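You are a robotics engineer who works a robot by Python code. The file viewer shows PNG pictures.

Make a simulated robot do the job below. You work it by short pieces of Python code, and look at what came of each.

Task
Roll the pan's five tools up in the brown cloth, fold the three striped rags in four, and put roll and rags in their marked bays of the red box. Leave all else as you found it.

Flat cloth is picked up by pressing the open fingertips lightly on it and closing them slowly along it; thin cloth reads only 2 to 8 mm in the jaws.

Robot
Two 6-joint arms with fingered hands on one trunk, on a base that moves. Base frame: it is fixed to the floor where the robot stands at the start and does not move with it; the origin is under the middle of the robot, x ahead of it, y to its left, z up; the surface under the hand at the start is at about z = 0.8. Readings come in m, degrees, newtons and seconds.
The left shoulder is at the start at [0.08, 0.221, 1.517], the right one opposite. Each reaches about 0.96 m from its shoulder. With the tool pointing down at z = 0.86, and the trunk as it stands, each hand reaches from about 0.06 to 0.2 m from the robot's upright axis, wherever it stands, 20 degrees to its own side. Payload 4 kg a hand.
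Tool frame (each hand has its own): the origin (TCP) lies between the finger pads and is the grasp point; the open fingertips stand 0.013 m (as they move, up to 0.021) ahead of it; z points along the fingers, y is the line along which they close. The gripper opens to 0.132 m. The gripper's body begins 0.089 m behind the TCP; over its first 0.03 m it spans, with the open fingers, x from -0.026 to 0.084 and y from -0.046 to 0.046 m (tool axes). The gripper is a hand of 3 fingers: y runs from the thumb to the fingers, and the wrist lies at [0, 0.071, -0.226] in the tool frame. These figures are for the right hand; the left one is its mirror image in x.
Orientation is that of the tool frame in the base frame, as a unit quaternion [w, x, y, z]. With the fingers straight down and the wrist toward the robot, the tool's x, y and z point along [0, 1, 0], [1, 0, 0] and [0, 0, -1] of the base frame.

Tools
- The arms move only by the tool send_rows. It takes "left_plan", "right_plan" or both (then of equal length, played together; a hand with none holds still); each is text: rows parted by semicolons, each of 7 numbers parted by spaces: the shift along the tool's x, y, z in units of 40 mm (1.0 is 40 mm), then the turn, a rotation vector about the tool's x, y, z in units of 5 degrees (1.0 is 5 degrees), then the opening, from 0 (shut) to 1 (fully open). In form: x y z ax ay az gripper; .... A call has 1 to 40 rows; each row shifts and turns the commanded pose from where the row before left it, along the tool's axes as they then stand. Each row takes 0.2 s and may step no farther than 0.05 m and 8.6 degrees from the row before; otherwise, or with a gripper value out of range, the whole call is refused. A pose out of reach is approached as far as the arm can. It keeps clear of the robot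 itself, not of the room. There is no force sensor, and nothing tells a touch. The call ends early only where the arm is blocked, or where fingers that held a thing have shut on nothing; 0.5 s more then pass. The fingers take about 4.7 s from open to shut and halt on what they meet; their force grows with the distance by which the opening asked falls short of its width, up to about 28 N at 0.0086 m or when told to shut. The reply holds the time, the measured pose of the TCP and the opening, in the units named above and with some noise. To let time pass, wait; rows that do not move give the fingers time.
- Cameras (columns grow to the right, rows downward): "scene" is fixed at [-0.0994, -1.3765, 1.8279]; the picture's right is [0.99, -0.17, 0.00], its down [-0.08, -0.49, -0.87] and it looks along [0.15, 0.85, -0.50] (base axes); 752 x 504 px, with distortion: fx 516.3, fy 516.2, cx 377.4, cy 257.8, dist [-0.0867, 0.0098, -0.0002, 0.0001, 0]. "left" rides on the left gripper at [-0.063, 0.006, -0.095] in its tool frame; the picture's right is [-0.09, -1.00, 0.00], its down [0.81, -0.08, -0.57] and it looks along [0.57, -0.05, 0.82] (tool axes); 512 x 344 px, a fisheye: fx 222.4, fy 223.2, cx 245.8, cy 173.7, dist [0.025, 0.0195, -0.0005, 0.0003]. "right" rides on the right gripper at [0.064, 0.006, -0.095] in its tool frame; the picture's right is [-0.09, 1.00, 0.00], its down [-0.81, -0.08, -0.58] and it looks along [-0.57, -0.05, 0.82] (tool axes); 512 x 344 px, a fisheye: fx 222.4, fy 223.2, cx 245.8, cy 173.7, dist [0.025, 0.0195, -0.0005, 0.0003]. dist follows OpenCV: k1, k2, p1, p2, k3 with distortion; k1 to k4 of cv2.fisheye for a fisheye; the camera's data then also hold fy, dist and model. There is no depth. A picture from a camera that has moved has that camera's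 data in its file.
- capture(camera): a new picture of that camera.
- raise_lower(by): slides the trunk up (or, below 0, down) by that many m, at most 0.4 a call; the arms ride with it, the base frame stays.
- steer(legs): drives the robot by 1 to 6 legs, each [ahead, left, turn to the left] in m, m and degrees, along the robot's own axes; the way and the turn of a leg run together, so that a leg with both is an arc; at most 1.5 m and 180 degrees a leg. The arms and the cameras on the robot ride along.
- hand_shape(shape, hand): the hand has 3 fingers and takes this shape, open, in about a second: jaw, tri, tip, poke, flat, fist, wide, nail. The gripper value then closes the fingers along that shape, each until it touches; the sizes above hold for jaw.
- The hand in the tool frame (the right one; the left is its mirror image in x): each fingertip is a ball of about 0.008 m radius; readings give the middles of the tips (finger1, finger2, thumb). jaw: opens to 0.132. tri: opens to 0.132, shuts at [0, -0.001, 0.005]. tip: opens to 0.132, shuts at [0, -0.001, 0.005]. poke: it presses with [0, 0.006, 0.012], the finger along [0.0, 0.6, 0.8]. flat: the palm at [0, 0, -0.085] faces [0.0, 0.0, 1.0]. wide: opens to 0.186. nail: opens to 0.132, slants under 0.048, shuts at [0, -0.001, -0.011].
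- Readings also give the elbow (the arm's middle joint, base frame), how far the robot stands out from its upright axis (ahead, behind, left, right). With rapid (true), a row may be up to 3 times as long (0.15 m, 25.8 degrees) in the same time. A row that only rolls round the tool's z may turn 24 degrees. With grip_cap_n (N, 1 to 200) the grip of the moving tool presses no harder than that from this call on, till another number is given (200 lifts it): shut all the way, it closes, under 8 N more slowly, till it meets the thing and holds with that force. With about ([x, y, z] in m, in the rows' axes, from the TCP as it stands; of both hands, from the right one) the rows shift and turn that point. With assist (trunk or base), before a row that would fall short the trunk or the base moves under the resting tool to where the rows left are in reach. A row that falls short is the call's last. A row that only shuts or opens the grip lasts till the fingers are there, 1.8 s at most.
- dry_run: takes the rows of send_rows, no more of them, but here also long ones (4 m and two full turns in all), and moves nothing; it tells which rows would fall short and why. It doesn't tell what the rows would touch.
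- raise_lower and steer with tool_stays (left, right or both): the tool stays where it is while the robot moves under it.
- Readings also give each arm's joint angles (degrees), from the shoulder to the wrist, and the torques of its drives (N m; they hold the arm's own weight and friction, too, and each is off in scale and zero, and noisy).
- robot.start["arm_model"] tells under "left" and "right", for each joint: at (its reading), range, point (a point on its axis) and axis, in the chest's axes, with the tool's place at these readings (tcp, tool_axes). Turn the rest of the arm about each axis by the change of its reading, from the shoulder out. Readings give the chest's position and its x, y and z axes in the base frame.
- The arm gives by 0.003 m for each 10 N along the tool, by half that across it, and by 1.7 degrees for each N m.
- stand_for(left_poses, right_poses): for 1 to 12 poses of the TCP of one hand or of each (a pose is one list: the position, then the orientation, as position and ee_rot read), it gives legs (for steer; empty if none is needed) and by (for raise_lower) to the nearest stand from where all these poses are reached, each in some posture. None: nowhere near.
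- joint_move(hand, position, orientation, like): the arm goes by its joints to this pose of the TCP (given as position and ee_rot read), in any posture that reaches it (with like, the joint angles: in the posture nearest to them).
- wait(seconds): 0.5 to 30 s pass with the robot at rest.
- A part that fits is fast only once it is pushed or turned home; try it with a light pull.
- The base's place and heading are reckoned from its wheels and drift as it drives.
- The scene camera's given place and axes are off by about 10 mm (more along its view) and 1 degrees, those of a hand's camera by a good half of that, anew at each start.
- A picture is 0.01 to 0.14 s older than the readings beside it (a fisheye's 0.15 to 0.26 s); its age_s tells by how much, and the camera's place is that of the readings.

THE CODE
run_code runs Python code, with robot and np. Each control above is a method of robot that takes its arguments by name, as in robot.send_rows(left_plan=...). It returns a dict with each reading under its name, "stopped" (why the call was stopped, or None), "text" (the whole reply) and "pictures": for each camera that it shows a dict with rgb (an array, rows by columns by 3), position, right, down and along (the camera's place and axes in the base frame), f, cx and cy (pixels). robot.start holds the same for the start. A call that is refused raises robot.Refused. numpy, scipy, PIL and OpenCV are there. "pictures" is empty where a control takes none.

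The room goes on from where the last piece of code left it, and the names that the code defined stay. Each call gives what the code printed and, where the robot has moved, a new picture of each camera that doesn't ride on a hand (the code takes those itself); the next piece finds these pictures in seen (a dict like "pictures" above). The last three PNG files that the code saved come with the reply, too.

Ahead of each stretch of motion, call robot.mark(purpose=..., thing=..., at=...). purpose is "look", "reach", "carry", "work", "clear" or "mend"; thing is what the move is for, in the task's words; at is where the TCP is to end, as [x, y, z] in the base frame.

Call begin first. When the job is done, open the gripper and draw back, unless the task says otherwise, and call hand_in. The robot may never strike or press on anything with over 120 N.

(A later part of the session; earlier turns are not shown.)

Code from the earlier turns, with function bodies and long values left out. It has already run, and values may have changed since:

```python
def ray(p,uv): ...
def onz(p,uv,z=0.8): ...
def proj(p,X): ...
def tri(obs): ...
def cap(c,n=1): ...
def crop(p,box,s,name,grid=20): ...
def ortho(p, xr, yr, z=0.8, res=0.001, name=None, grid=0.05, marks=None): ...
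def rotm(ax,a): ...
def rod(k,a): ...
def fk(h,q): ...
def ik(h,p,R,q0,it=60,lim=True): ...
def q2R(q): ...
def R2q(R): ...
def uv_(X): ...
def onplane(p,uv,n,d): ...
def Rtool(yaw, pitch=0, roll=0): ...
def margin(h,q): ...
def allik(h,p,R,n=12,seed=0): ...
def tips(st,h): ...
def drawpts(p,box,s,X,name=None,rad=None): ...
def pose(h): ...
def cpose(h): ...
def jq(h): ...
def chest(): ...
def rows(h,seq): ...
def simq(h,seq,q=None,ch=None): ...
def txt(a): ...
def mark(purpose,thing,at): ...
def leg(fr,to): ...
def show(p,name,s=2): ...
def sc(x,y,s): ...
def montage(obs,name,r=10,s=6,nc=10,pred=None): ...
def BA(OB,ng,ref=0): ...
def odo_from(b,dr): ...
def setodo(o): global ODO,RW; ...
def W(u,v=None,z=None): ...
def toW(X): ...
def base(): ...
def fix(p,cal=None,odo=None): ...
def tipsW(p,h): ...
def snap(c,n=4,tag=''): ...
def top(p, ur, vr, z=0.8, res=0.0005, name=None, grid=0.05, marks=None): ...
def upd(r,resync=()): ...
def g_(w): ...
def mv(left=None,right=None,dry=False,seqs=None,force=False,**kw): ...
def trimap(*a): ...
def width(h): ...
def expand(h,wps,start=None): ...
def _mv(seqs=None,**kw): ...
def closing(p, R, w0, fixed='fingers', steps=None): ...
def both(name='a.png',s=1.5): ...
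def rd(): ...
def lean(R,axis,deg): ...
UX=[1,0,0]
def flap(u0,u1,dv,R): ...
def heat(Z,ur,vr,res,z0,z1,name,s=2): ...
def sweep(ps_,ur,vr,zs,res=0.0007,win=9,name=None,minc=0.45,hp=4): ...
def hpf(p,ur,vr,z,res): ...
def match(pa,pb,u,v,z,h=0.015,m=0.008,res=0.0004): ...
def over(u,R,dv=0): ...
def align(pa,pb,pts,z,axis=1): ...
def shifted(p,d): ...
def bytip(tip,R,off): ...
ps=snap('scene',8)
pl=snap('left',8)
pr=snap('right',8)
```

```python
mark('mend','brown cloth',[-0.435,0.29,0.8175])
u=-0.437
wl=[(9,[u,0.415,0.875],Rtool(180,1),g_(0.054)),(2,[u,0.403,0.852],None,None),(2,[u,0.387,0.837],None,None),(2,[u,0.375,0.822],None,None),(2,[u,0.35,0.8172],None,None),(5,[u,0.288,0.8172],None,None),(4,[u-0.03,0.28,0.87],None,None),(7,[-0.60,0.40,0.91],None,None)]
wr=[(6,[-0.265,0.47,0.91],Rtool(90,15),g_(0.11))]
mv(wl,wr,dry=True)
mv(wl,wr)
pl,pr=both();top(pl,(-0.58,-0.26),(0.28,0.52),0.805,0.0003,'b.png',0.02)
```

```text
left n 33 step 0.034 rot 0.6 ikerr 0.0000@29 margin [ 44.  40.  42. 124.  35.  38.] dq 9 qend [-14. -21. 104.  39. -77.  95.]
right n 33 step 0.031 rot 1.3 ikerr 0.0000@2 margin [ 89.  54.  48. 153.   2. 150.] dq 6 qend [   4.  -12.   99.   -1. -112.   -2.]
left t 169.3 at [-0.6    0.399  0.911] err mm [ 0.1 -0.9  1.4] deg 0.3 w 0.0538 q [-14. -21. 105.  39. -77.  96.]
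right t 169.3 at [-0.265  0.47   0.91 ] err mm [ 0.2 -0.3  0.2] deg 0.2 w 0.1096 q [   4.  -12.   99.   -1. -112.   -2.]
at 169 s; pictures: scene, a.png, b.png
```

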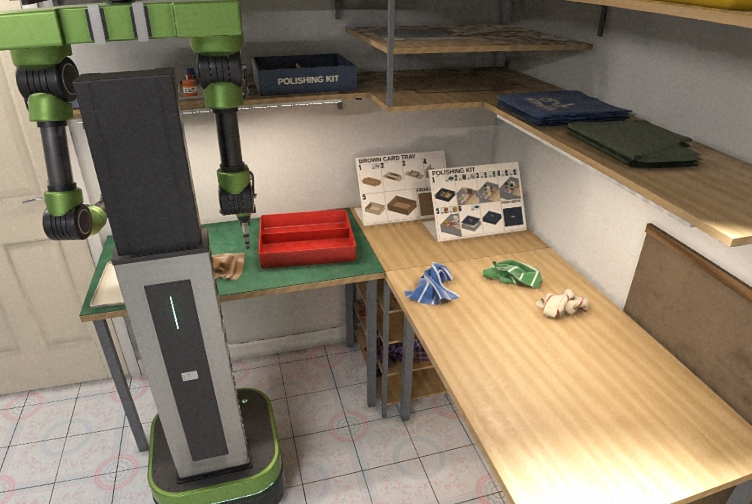

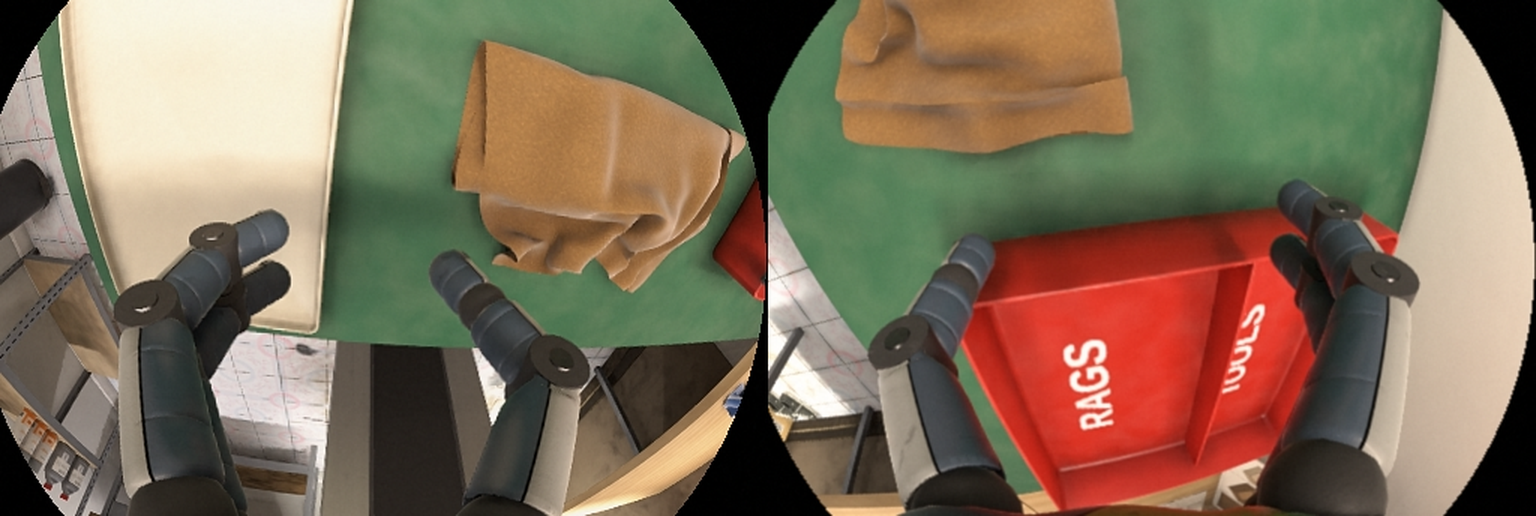

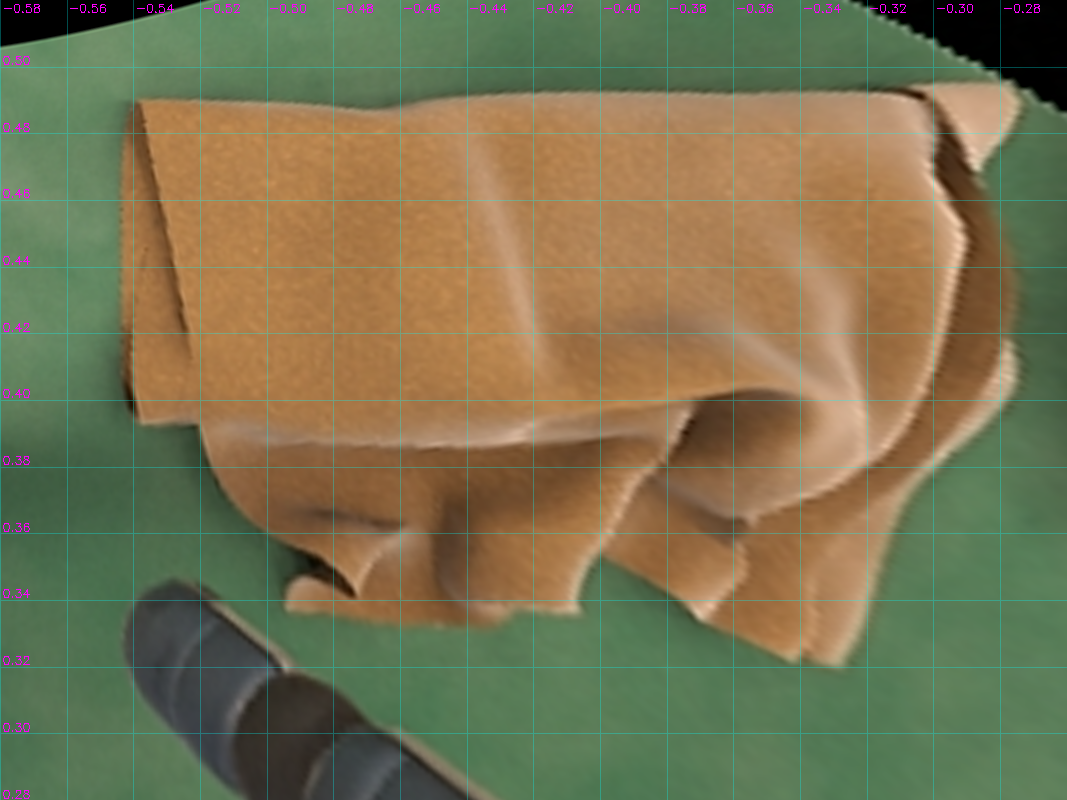

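```python
mark('reach','roll',[-0.423,0.443,0.813])
mv(None,[(7,[-0.423,0.444,0.865],Rtool(90,6),g_(0.107)),(6,[-0.423,0.4435,0.8125],Rtool(90,0),None)]);rd()
try:
    mv(None,[(8,[-0.423,0.4415,0.8118],Rtool(90,0),g_(0.05)),(1,None,None,None)],grip_cap_n=18)
except RuntimeError as e: print(e)
rd();pl,pr=both()
```

```text
right t 172.5 at [-0.423  0.444  0.814] err mm [-0.1  0.3  1.5] deg 0.3 w 0.1076 q [ -22.    4.   64.   16. -104.   23.]
left tipsW [[-0.6348, 0.4107, 0.9076], [-0.6348, 0.3865, 0.9066], [-0.5643, 0.3991, 0.9069]] tool [[-0.0118, 0.0345, 0.0046], [0.0125, 0.0346, 0.0055], [0.0001, -0.036, 0.0037]] tq [0.03, 2.27, -0.36, 7.2, 0.42, 0.04, -0.04]
right tipsW [[-0.4353, 0.5064, 0.8079], [-0.4118, 0.506, 0.8085], [-0.4233, 0.3811, 0.8101]] tool [[0.0122, 0.0626, 0.0058], [-0.0113, 0.0623, 0.0053], [0.0001, -0.0627, 0.0042]] tq [3.1, 11.81, 0.11, 4.61, -0.27, -0.52, 0.0]
right t 175.4 at [-0.423  0.443  0.814] err mm [-0.3  1.6  2.4] deg 0.3 w 0.0351 q [ -22.    3.   64.   16. -104.   23.]
left tipsW [[-0.6352, 0.4113, 0.9073], [-0.6352, 0.387, 0.9063], [-0.5646, 0.3996, 0.9066]] tool [[-0.0118, 0.0345, 0.0046], [0.0125, 0.0346, 0.0055], [0.0001, -0.036, 0.0037]] tq [0.39, 1.81, -0.61, 7.43, 0.43, 0.06, -0.01]
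right tipsW [[-0.4348, 0.4685, 0.809], [-0.4111, 0.4676, 0.8089], [-0.4237, 0.4202, 0.8117]] tool [[0.0116, 0.0254, 0.0052], [-0.0121, 0.0246, 0.0053], [0.0004, -0.0229, 0.0025]] tq [1.6, 6.96, 0.45, 3.44, 0.04, -0.73, -0.08]
at 175 s; pictures: scene, a.png
```

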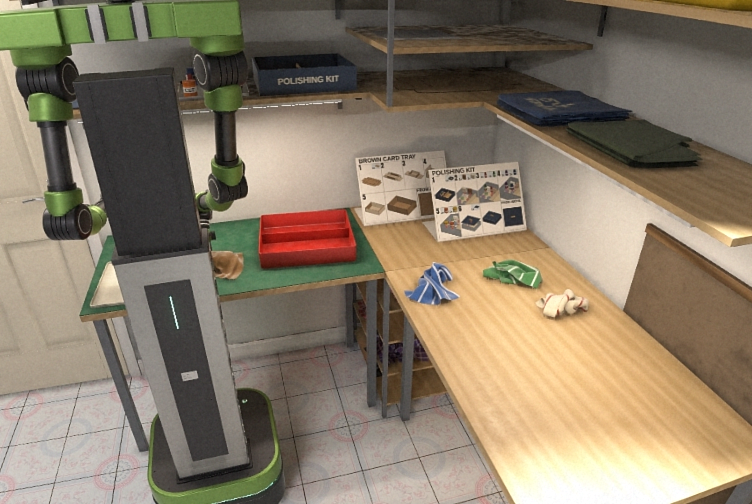

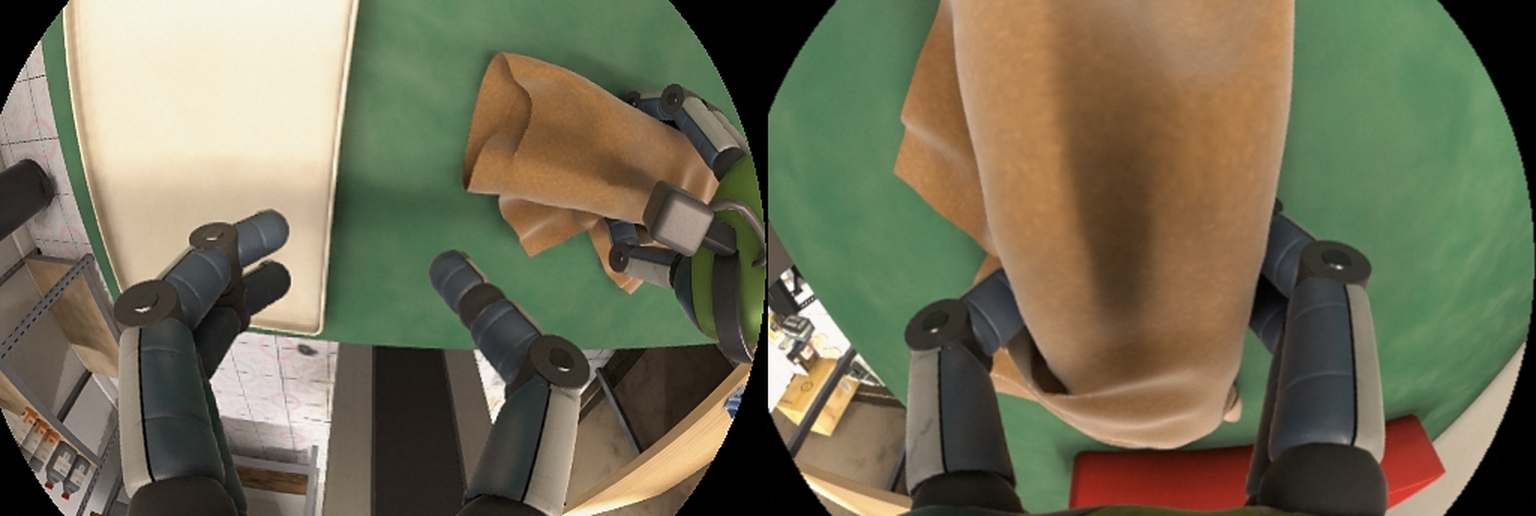

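```python
mark('work','roll',[-0.42,0.49,0.895])
try:
    mv(None,[(3,[-0.423,0.445,0.832],Rtool(90,1),None),(6,[-0.42,0.49,0.895],Rtool(90,11),None)])
except RuntimeError as e: print(e)
rd();pl,pr=both();ps=snap('scene',8);crop(ps,(195,205,275,285),10,'b.png',10)
```

```text
right t 177.7 at [-0.42   0.49   0.895] err mm [-0.  -0.1  0.3] deg 0.4 w 0.0495 q [ -22.   -2.   86.   12. -111.   25.]
left tipsW [[-0.6351, 0.4113, 0.9074], [-0.6351, 0.387, 0.9064], [-0.5645, 0.3996, 0.9067]] tool [[-0.0118, 0.0345, 0.0046], [0.0125, 0.0346, 0.0055], [0.0001, -0.036, 0.0037]] tq [0.0, 1.67, -0.4, 7.29, 0.44, 0.09, -0.01]
right tipsW [[-0.4317, 0.5233, 0.8971], [-0.4088, 0.5224, 0.8964], [-0.4206, 0.4575, 0.8853]] tool [[0.0117, 0.0332, 0.0044], [-0.0112, 0.0322, 0.005], [0.0005, -0.0337, 0.0038]] tq [1.97, 12.13, 0.23, 5.83, -0.25, -0.67, 0.02]
at 178 s; pictures: scene, a.png, b.png
```

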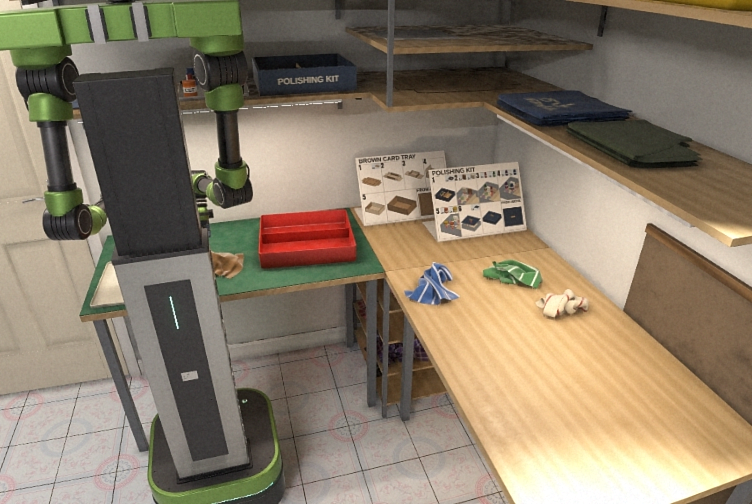

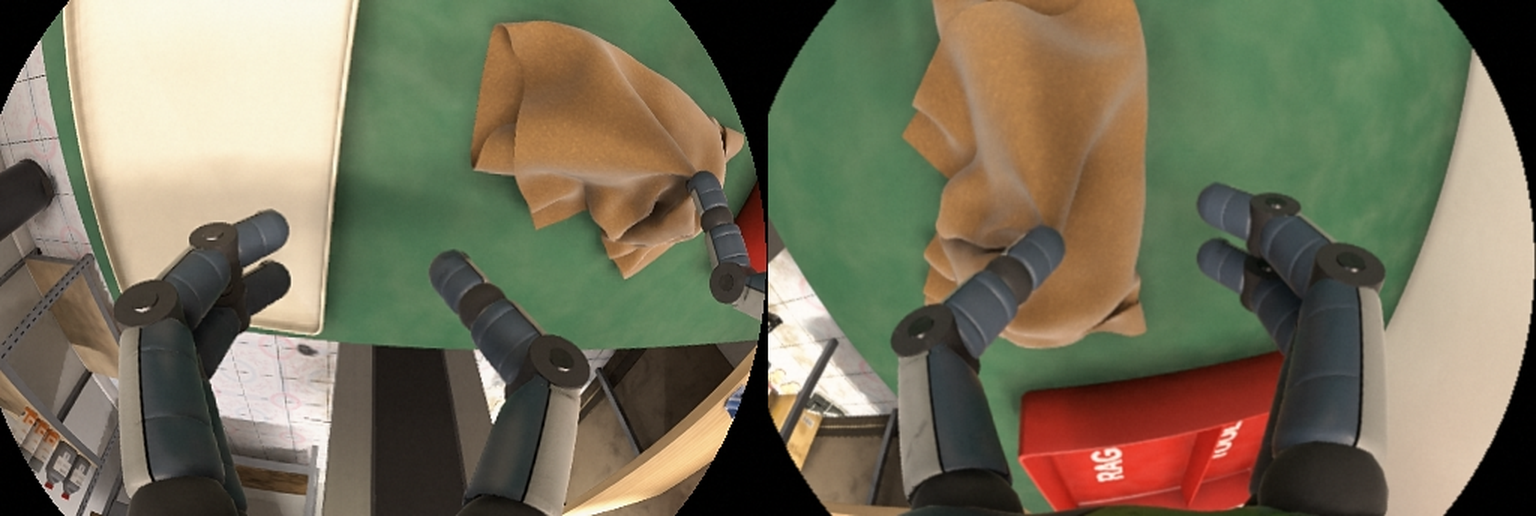

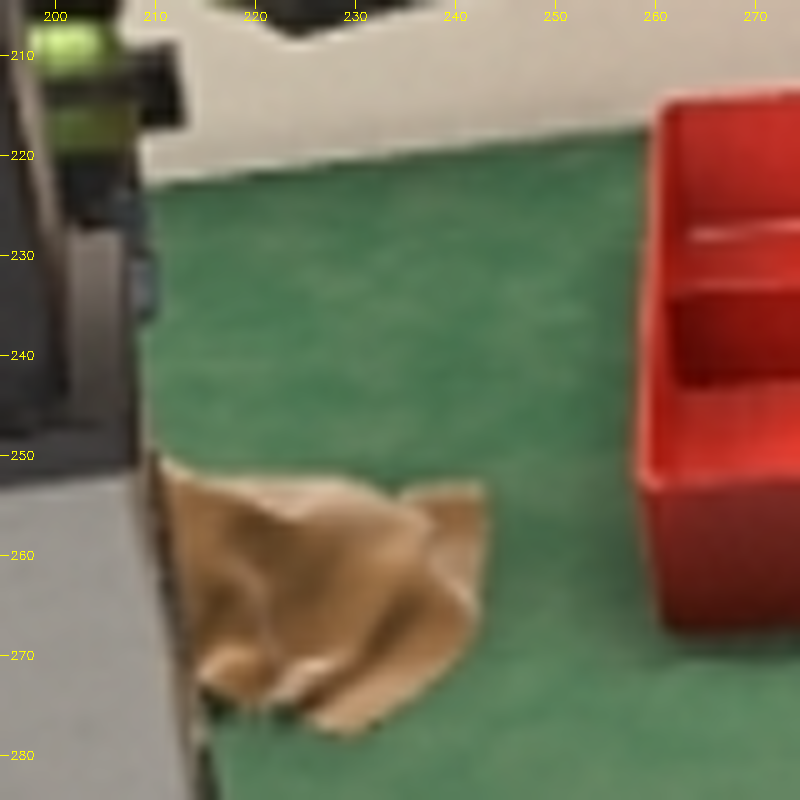

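```python
pl=snap('left',8);pr=snap('right',8)
crop(pl,(340,40,512,200),6,'a.png');crop(pr,(70,40,290,240),5,'b.png')
print(tri([(pl,sc(688,177,1.5)),(pr,sc(1035-768,226,1.5))]),tipsW(pr,'right')[2])
```

```text
(array([-0.422,  0.454,  0.871]), [array([ 0.2, -0.9]), array([-1.2,  0.5])]) [-0.421  0.457  0.885]
at 178 s; pictures: a.png, b.png
```

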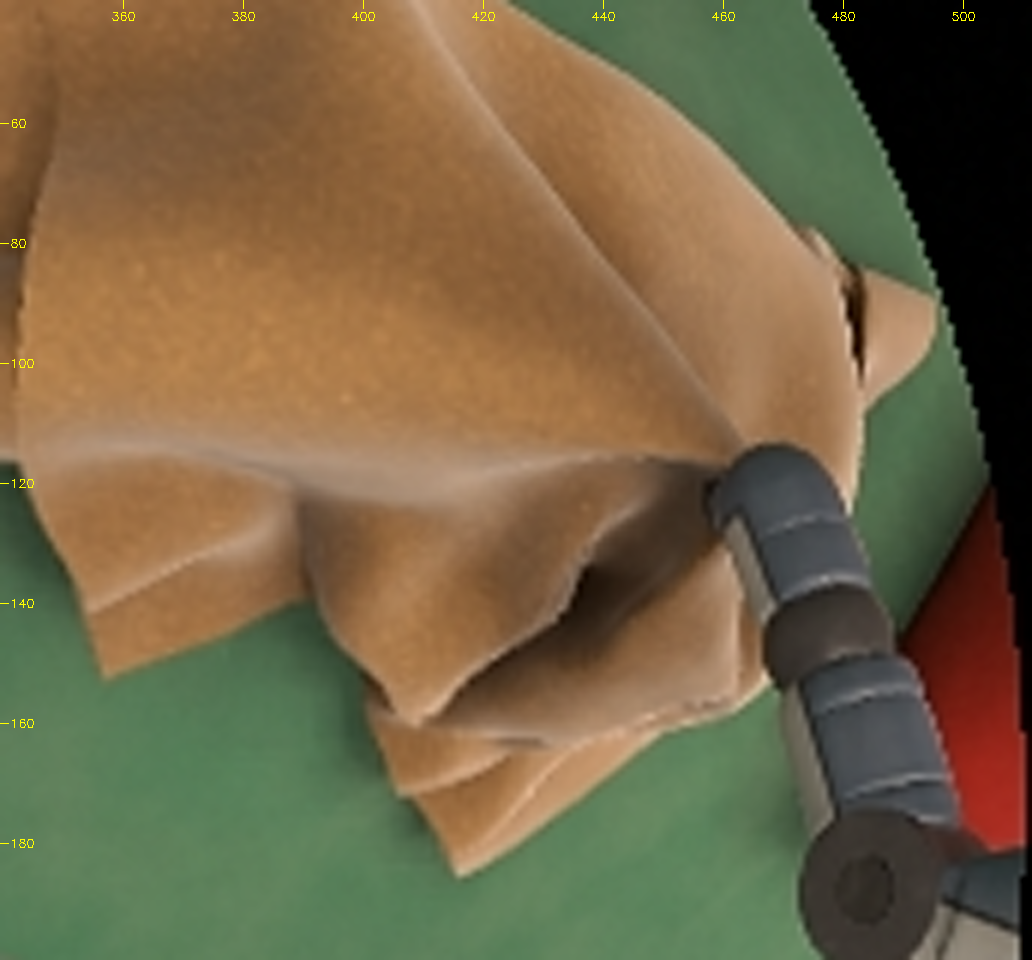

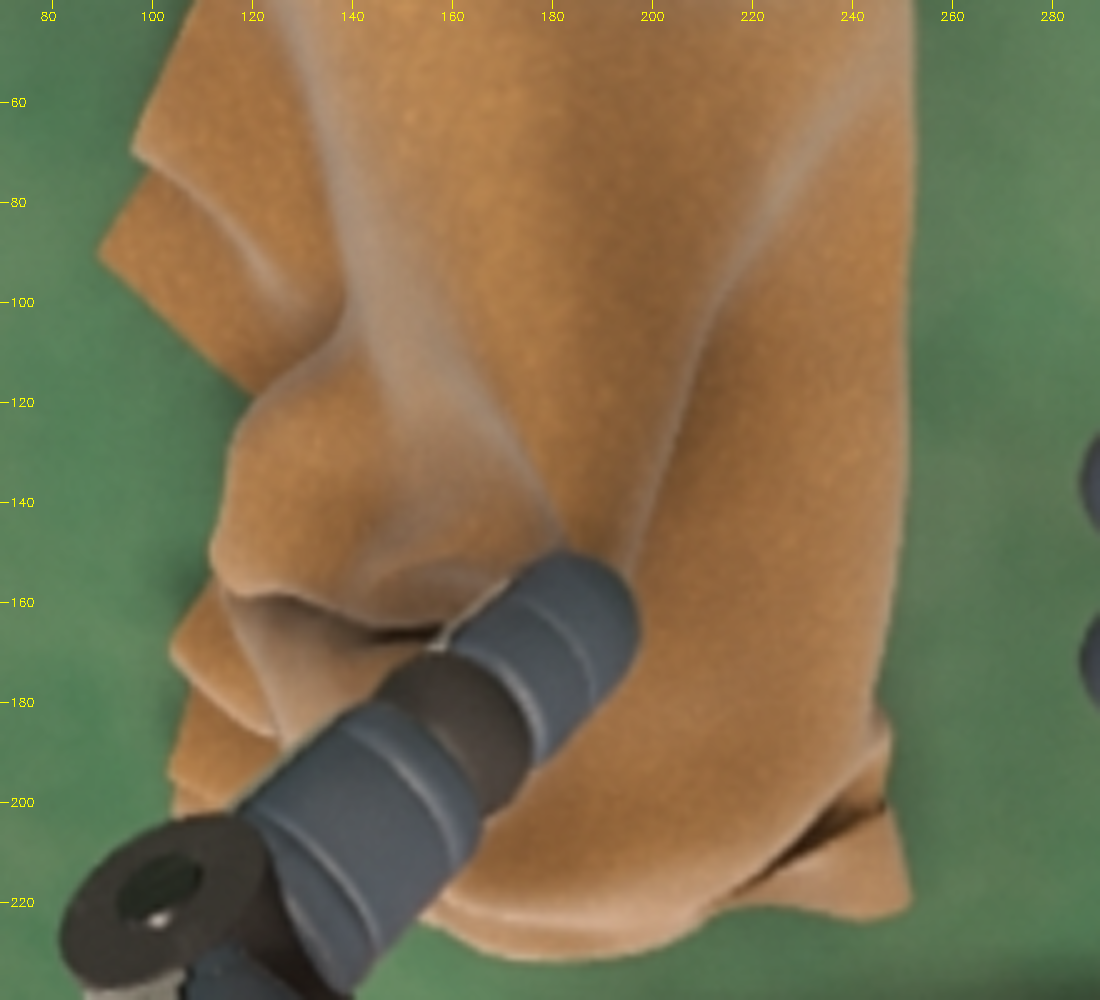

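```python
mark('mend','roll',[-0.423,0.44,0.814])
T0=lambda w:[0,-(w/2+0.009),0.004]
u=-0.423
wr=[(5,bytip([u,0.415,0.865],Rtool(90,10),T0(0.078)),Rtool(90,10),g_(0.122)),(5,bytip([u,0.375,0.838],Rtool(90,7),T0(0.105)),Rtool(90,7),None),(4,bytip([u,0.366,0.822],Rtool(90,3),T0(0.122)),Rtool(90,3),None)]
mv(None,wr);rd();pl,pr=both()
```

```text
right t 181.0 at [-0.423  0.436  0.83 ] err mm [-0.1  0.5 -0.2] deg 0.2 w 0.1221 q [ -23.   -1.   73.   16. -105.   25.]
left tipsW [[-0.6352, 0.4114, 0.9073], [-0.6352, 0.3871, 0.9063], [-0.5646, 0.3997, 0.9066]] tool [[-0.0118, 0.0345, 0.0046], [0.0125, 0.0346, 0.0055], [0.0001, -0.036, 0.0037]] tq [0.1, 1.88, -0.52, 7.42, 0.44, 0.02, -0.03]
right tipsW [[-0.4348, 0.5051, 0.8281], [-0.4108, 0.5052, 0.8283], [-0.4225, 0.3663, 0.8219]] tool [[0.0119, 0.0687, 0.0052], [-0.0121, 0.0689, 0.0049], [-0.0008, -0.0702, 0.0038]] tq [3.11, 11.43, 0.17, 5.4, -0.1, -0.85, -0.12]
at 181 s; pictures: scene, a.png
```

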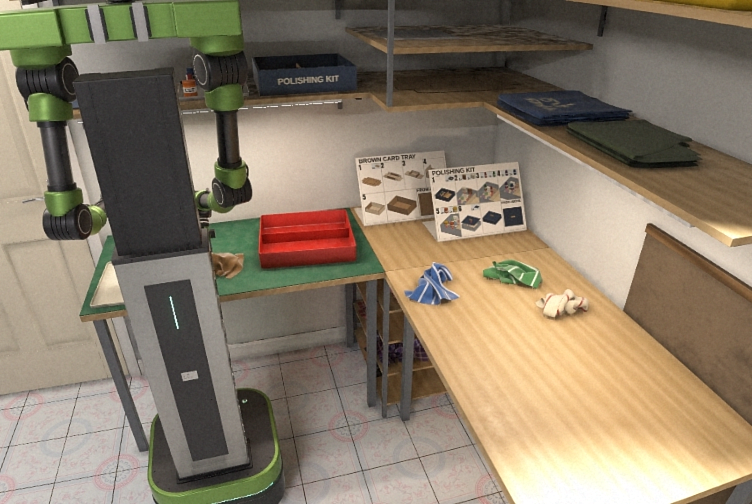

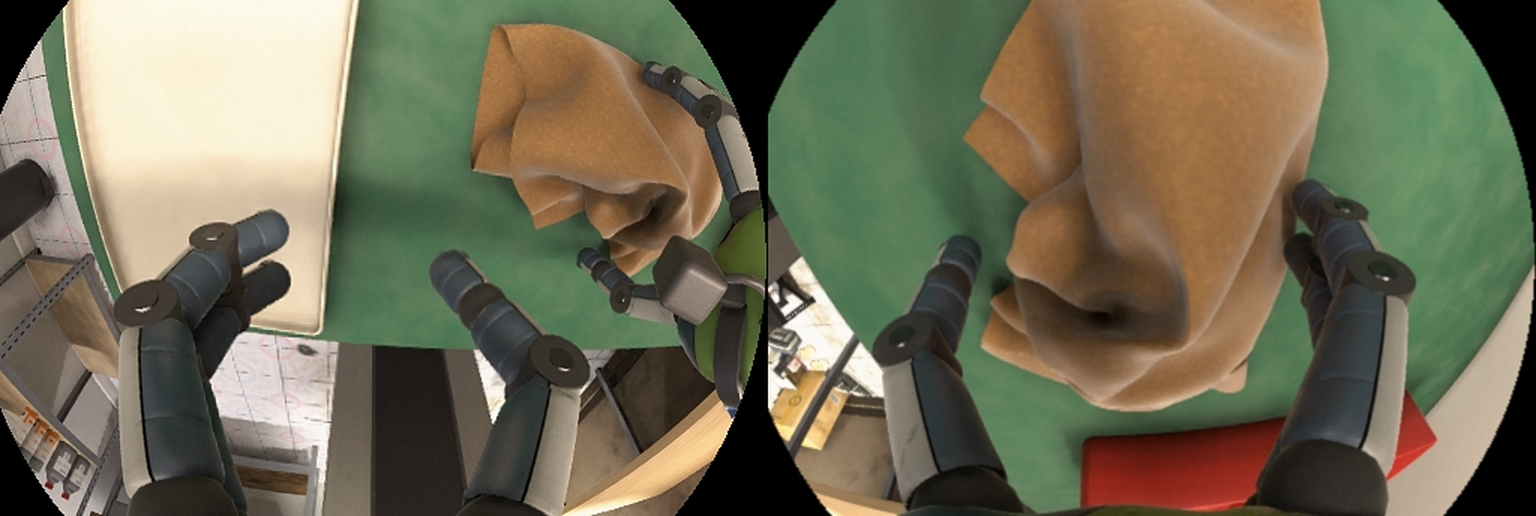

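```python
pl=snap('left',8);pr=snap('right',8);ps=snap('scene',8)
crop(pl,(300,0,512,210),5,'a.png');crop(pr,(100,0,400,290),3.5,'b.png');crop(ps,(200,235,260,285),14,'c.png',10)
print(pl['position'],pr['position'])
```

```text
[-0.6    0.473  1.009] [-0.485  0.44   0.93 ]
at 181 s; pictures: a.png, b.png, c.png
```

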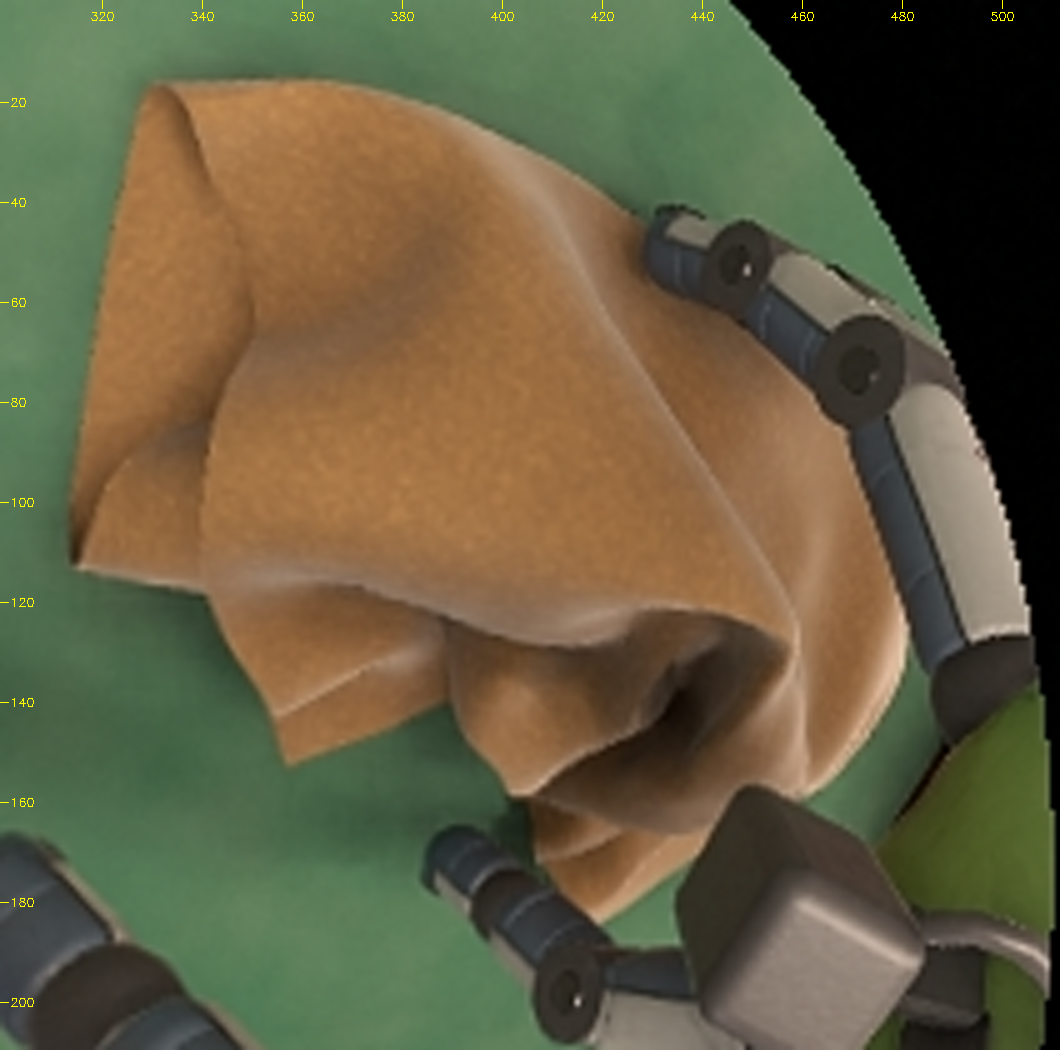

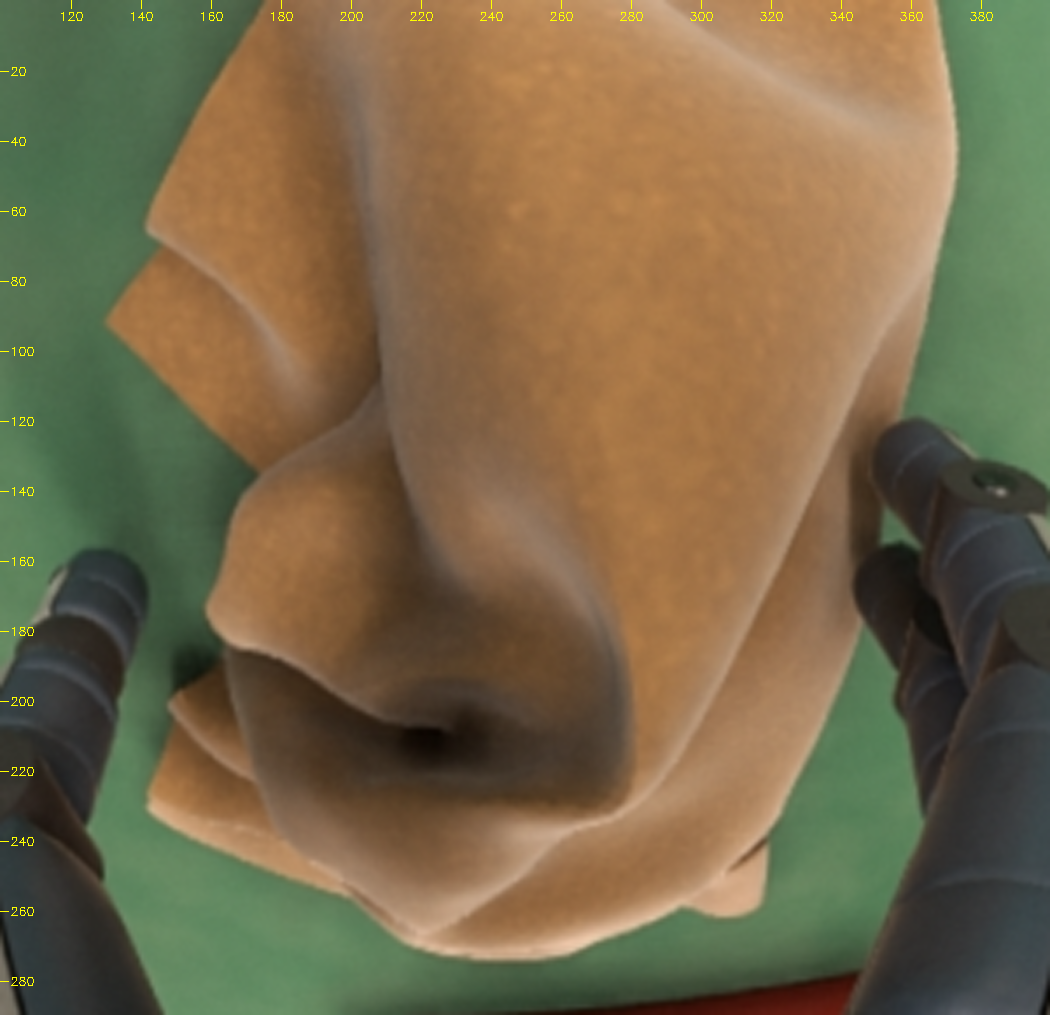

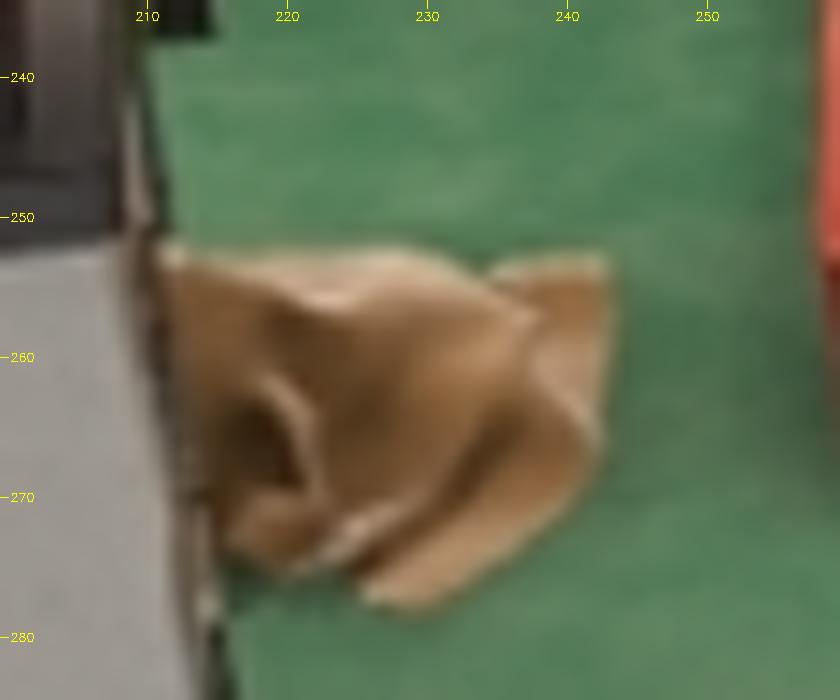

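```python
A=lambda x,y:(300+(x+.5)/5-.5,(y+.5)/5-.5);B=lambda x,y:(100+(x+.5)/3.5-.5,(y+.5)/3.5-.5)
for n,a,b in [('corner L',(290,765),(106,321)),('pleat L',(278,716),(147,230)),('notch',(447,700),(260,472)),('lip',(510,795),(208,612)),('funnel',(680,700),(420,738)),('pleat R',(540,860),(170,705)),('corner R',(598,920),(148,805)),('peak',(795,640),(630,790)),('rim',(680,832),(290,850))]:
    print(n,*tri([(pl,A(*a)),(pr,B(*b))]))
```

```text
corner L [-0.466  0.372  0.8  ] [array([ 0.1, -1.1]), array([-2. ,  0.7])]
pleat L [-0.48   0.388  0.811] [array([ 0.2, -1.3]), array([-2.4,  0.6])]
notch [-0.435  0.396  0.807] [array([ 0.1, -0.5]), array([-1. ,  0.2])]
lip [-0.411  0.38   0.813] [array([ 0.2, -1.4]), array([-2.4,  1. ])]
funnel [-0.405  0.421  0.843] [array([ 1. , -0.8]), array([-2.2, -0.9])]
pleat R [-0.382  0.358  0.804] [array([-0.1, -1.1]), array([-1.4,  1.2])]
corner R [-0.362  0.348  0.815] [array([-0.3, -0.6]), array([-0.5,  1. ])]
peak [-0.433  0.448  0.884] [array([0.1, 0. ]), array([-0.2, -0.4])]
rim [-0.276  0.349  0.76 ] [array([-0.1, -0.2]), array([-0.2,  0.2])]
at 181 s; pictures: none, as the robot has not moved
```

```python
p=np.array([-0.362,0.356,0.8135])
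mark('mend','brown cloth',p)
mv(None,[(6,[-0.42,0.425,0.895],Rtool(90,12),g_(0.05)),(6,[-0.365,0.36,0.885],Rtool(90,10),None),(6,p,Rtool(90,1),None)])
pl,pr=both('b.png')
try: mv(None,[(1,None,None,0.0),(1,None,None,0.0)],grip_cap_n=18)
except RuntimeError as e: print(e)
rd();pl,pr=both()
```

```text
right t 185.1 at [-0.362  0.356  0.815] err mm [ 0.1 -0.3  1.3] deg 0.2 w 0.0503 q [ -18.  -13.   82.   13. -105.   19.]
right t 188.7 at [-0.362  0.356  0.815] err mm [0.4 0.4 1.7] deg 0.2 w 0.0 q [ -18.  -13.   82.   13. -105.   19.]
left tipsW [[-0.635, 0.4111, 0.9075], [-0.635, 0.3868, 0.9064], [-0.5644, 0.3994, 0.9067]] tool [[-0.0118, 0.0345, 0.0046], [0.0125, 0.0346, 0.0055], [0.0001, -0.036, 0.0037]] tq [0.26, 1.83, -0.85, 7.29, 0.41, 0.08, -0.03]
right tipsW [[-0.3741, 0.3589, 0.8089], [-0.3496, 0.3609, 0.8106], [-0.3607, 0.3495, 0.8118]] tool [[0.0124, 0.0023, 0.0064], [-0.0121, 0.0044, 0.0046], [-0.001, -0.007, 0.0033]] tq [2.69, 2.37, 0.63, 4.18, -0.1, -0.88, -0.05]
at 189 s; pictures: scene, b.png, a.png
```

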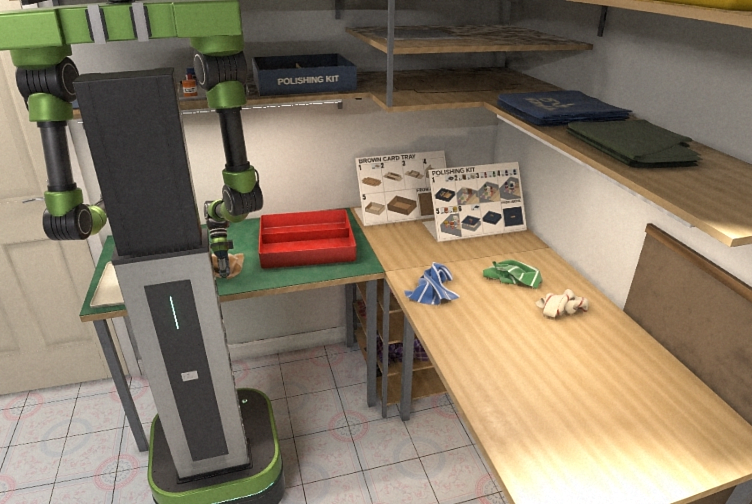

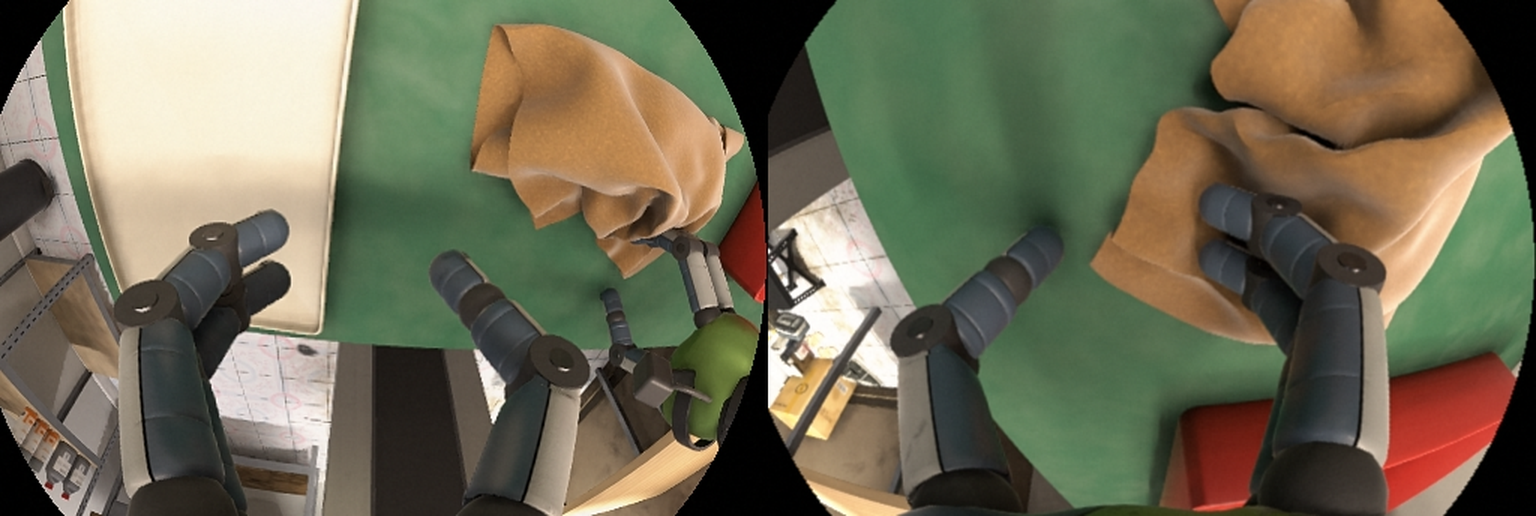

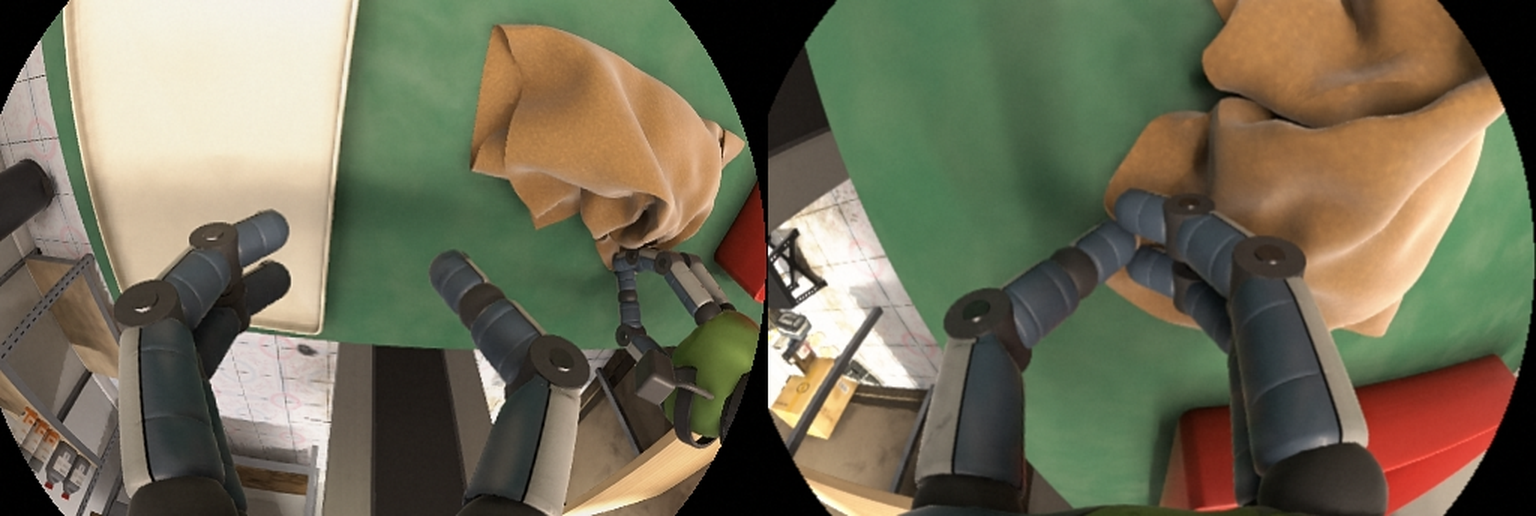

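```python
try: mv([(10,[-0.49,0.378,0.865],Rtool(180,1),g_(0.05))],[(2,[-0.36,0.354,0.825],None,None),(7,[-0.305,0.325,0.825],None,None)])
except RuntimeError as e: print(e)
rd();pl,pr=both();top(pl,(-0.58,-0.26),(0.28,0.52),0.808,0.0003,'b.png',0.02)
```

```text
left t 191.2 at [-0.491  0.377  0.866] err mm [-0.6 -0.8  0.7] deg 0.5 w 0.0495 q [-40. -15.  93.  36. -56. 113.]
right t 191.2 at [-0.305  0.325  0.825] err mm [ 0.1 -0.2 -0.1] deg 0.2 w 0.0 q [  -6.  -20.   89.    5. -107.    8.]
left tipsW [[-0.5237, 0.3897, 0.8612], [-0.5225, 0.3652, 0.8613], [-0.4568, 0.3777, 0.8609]] tool [[-0.0125, 0.033, 0.0054], [0.012, 0.0319, 0.0051], [-0.0004, -0.0339, 0.004]] tq [-0.09, 4.25, -0.41, 6.97, 0.42, 0.29, 0.06]
right tipsW [[-0.3173, 0.3273, 0.8186], [-0.2928, 0.3293, 0.8204], [-0.3052, 0.3179, 0.8217]] tool [[0.0124, 0.0023, 0.0064], [-0.0121, 0.0044, 0.0046], [0.0003, -0.007, 0.0031]] tq [2.13, 0.39, 0.15, 4.81, -0.34, -0.94, 0.05]
at 192 s; pictures: scene, a.png, b.png
```

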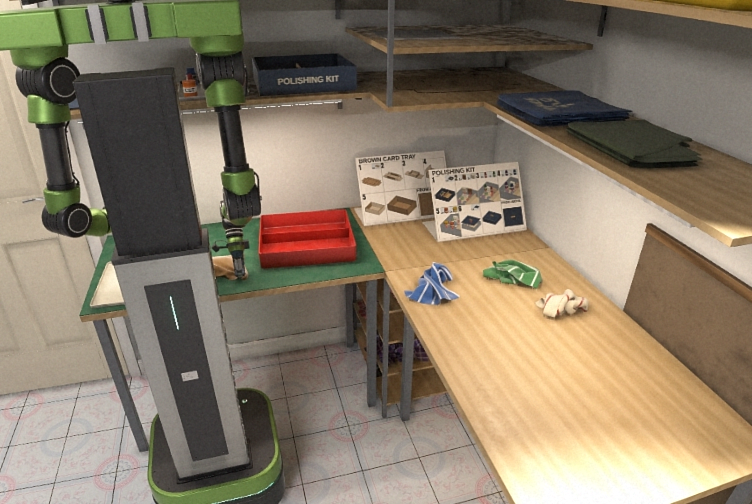

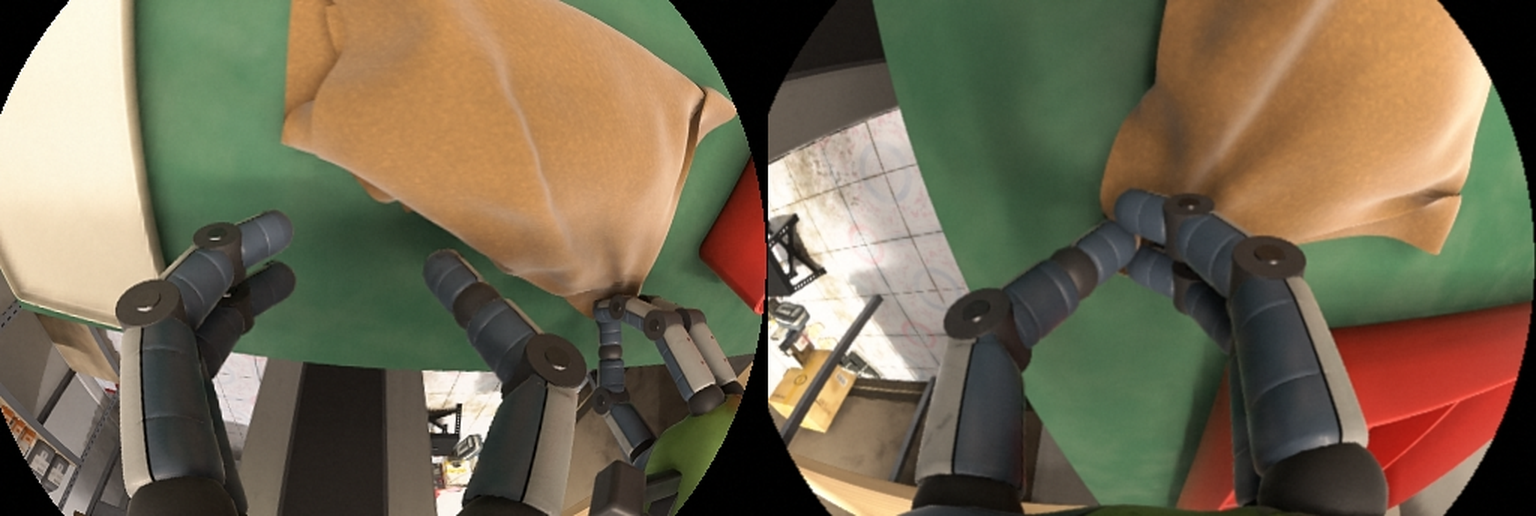

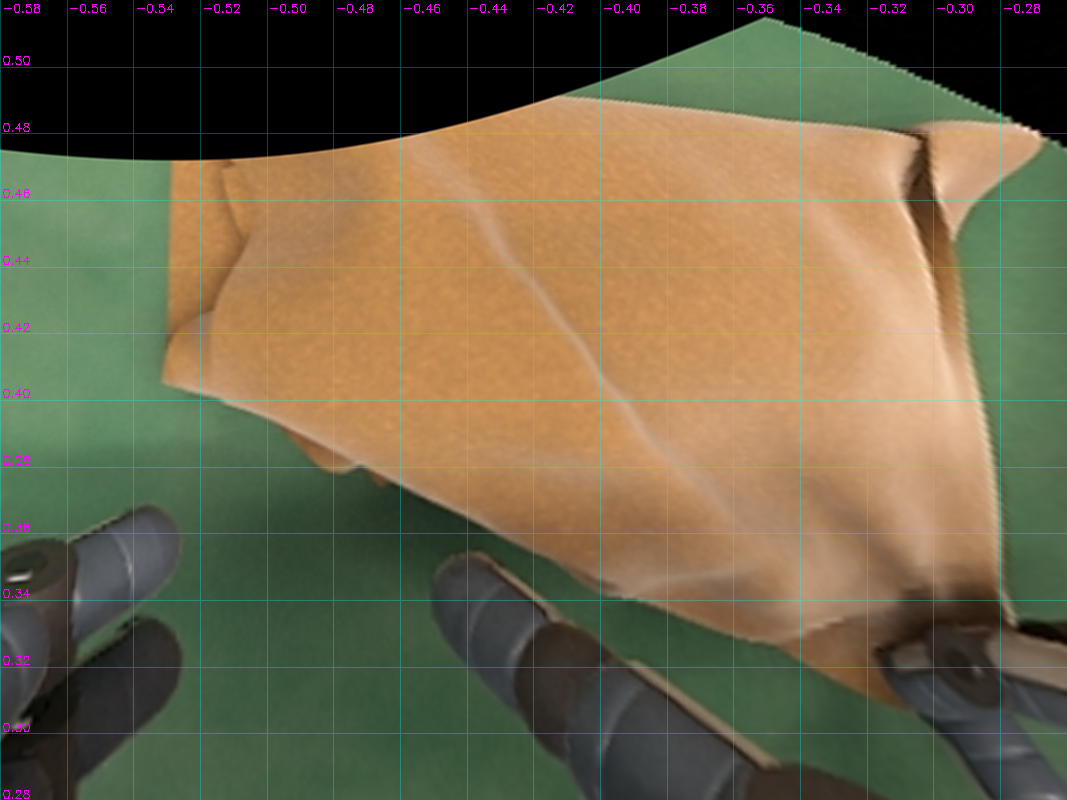

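```python
mark('reach','roll',[-0.415,0.43,0.814])
mv([(10,[-0.61,0.37,0.89],lean(Rtool(180,1),UX,10),None)],[(2,[-0.305,0.335,0.822],None,None),(3,None,None,g_(0.03)),(4,[-0.31,0.345,0.875],Rtool(90,8),1.0),(8,[-0.415,0.425,0.89],Rtool(90,11),None)])
pl,pr=both();top(pl,(-0.58,-0.26),(0.28,0.52),0.812,0.0003,'b.png',0.02);top(pr,(-0.56,-0.24),(0.28,0.52),0.812,0.0003,'c.png',0.02)
```

```text
left t 195.5 at [-0.61   0.369  0.891] err mm [-0.  -0.7  1.5] deg 0.3 w 0.0495 q [-16. -30. 106.  40. -62.  86.]
right t 195.5 at [-0.415  0.425  0.89 ] err mm [-0.2 -0.2 -0. ] deg 0.2 w 0.1318 q [ -26.  -11.   94.   14. -109.   29.]
at 196 s; pictures: scene, a.png, b.png, c.png
```

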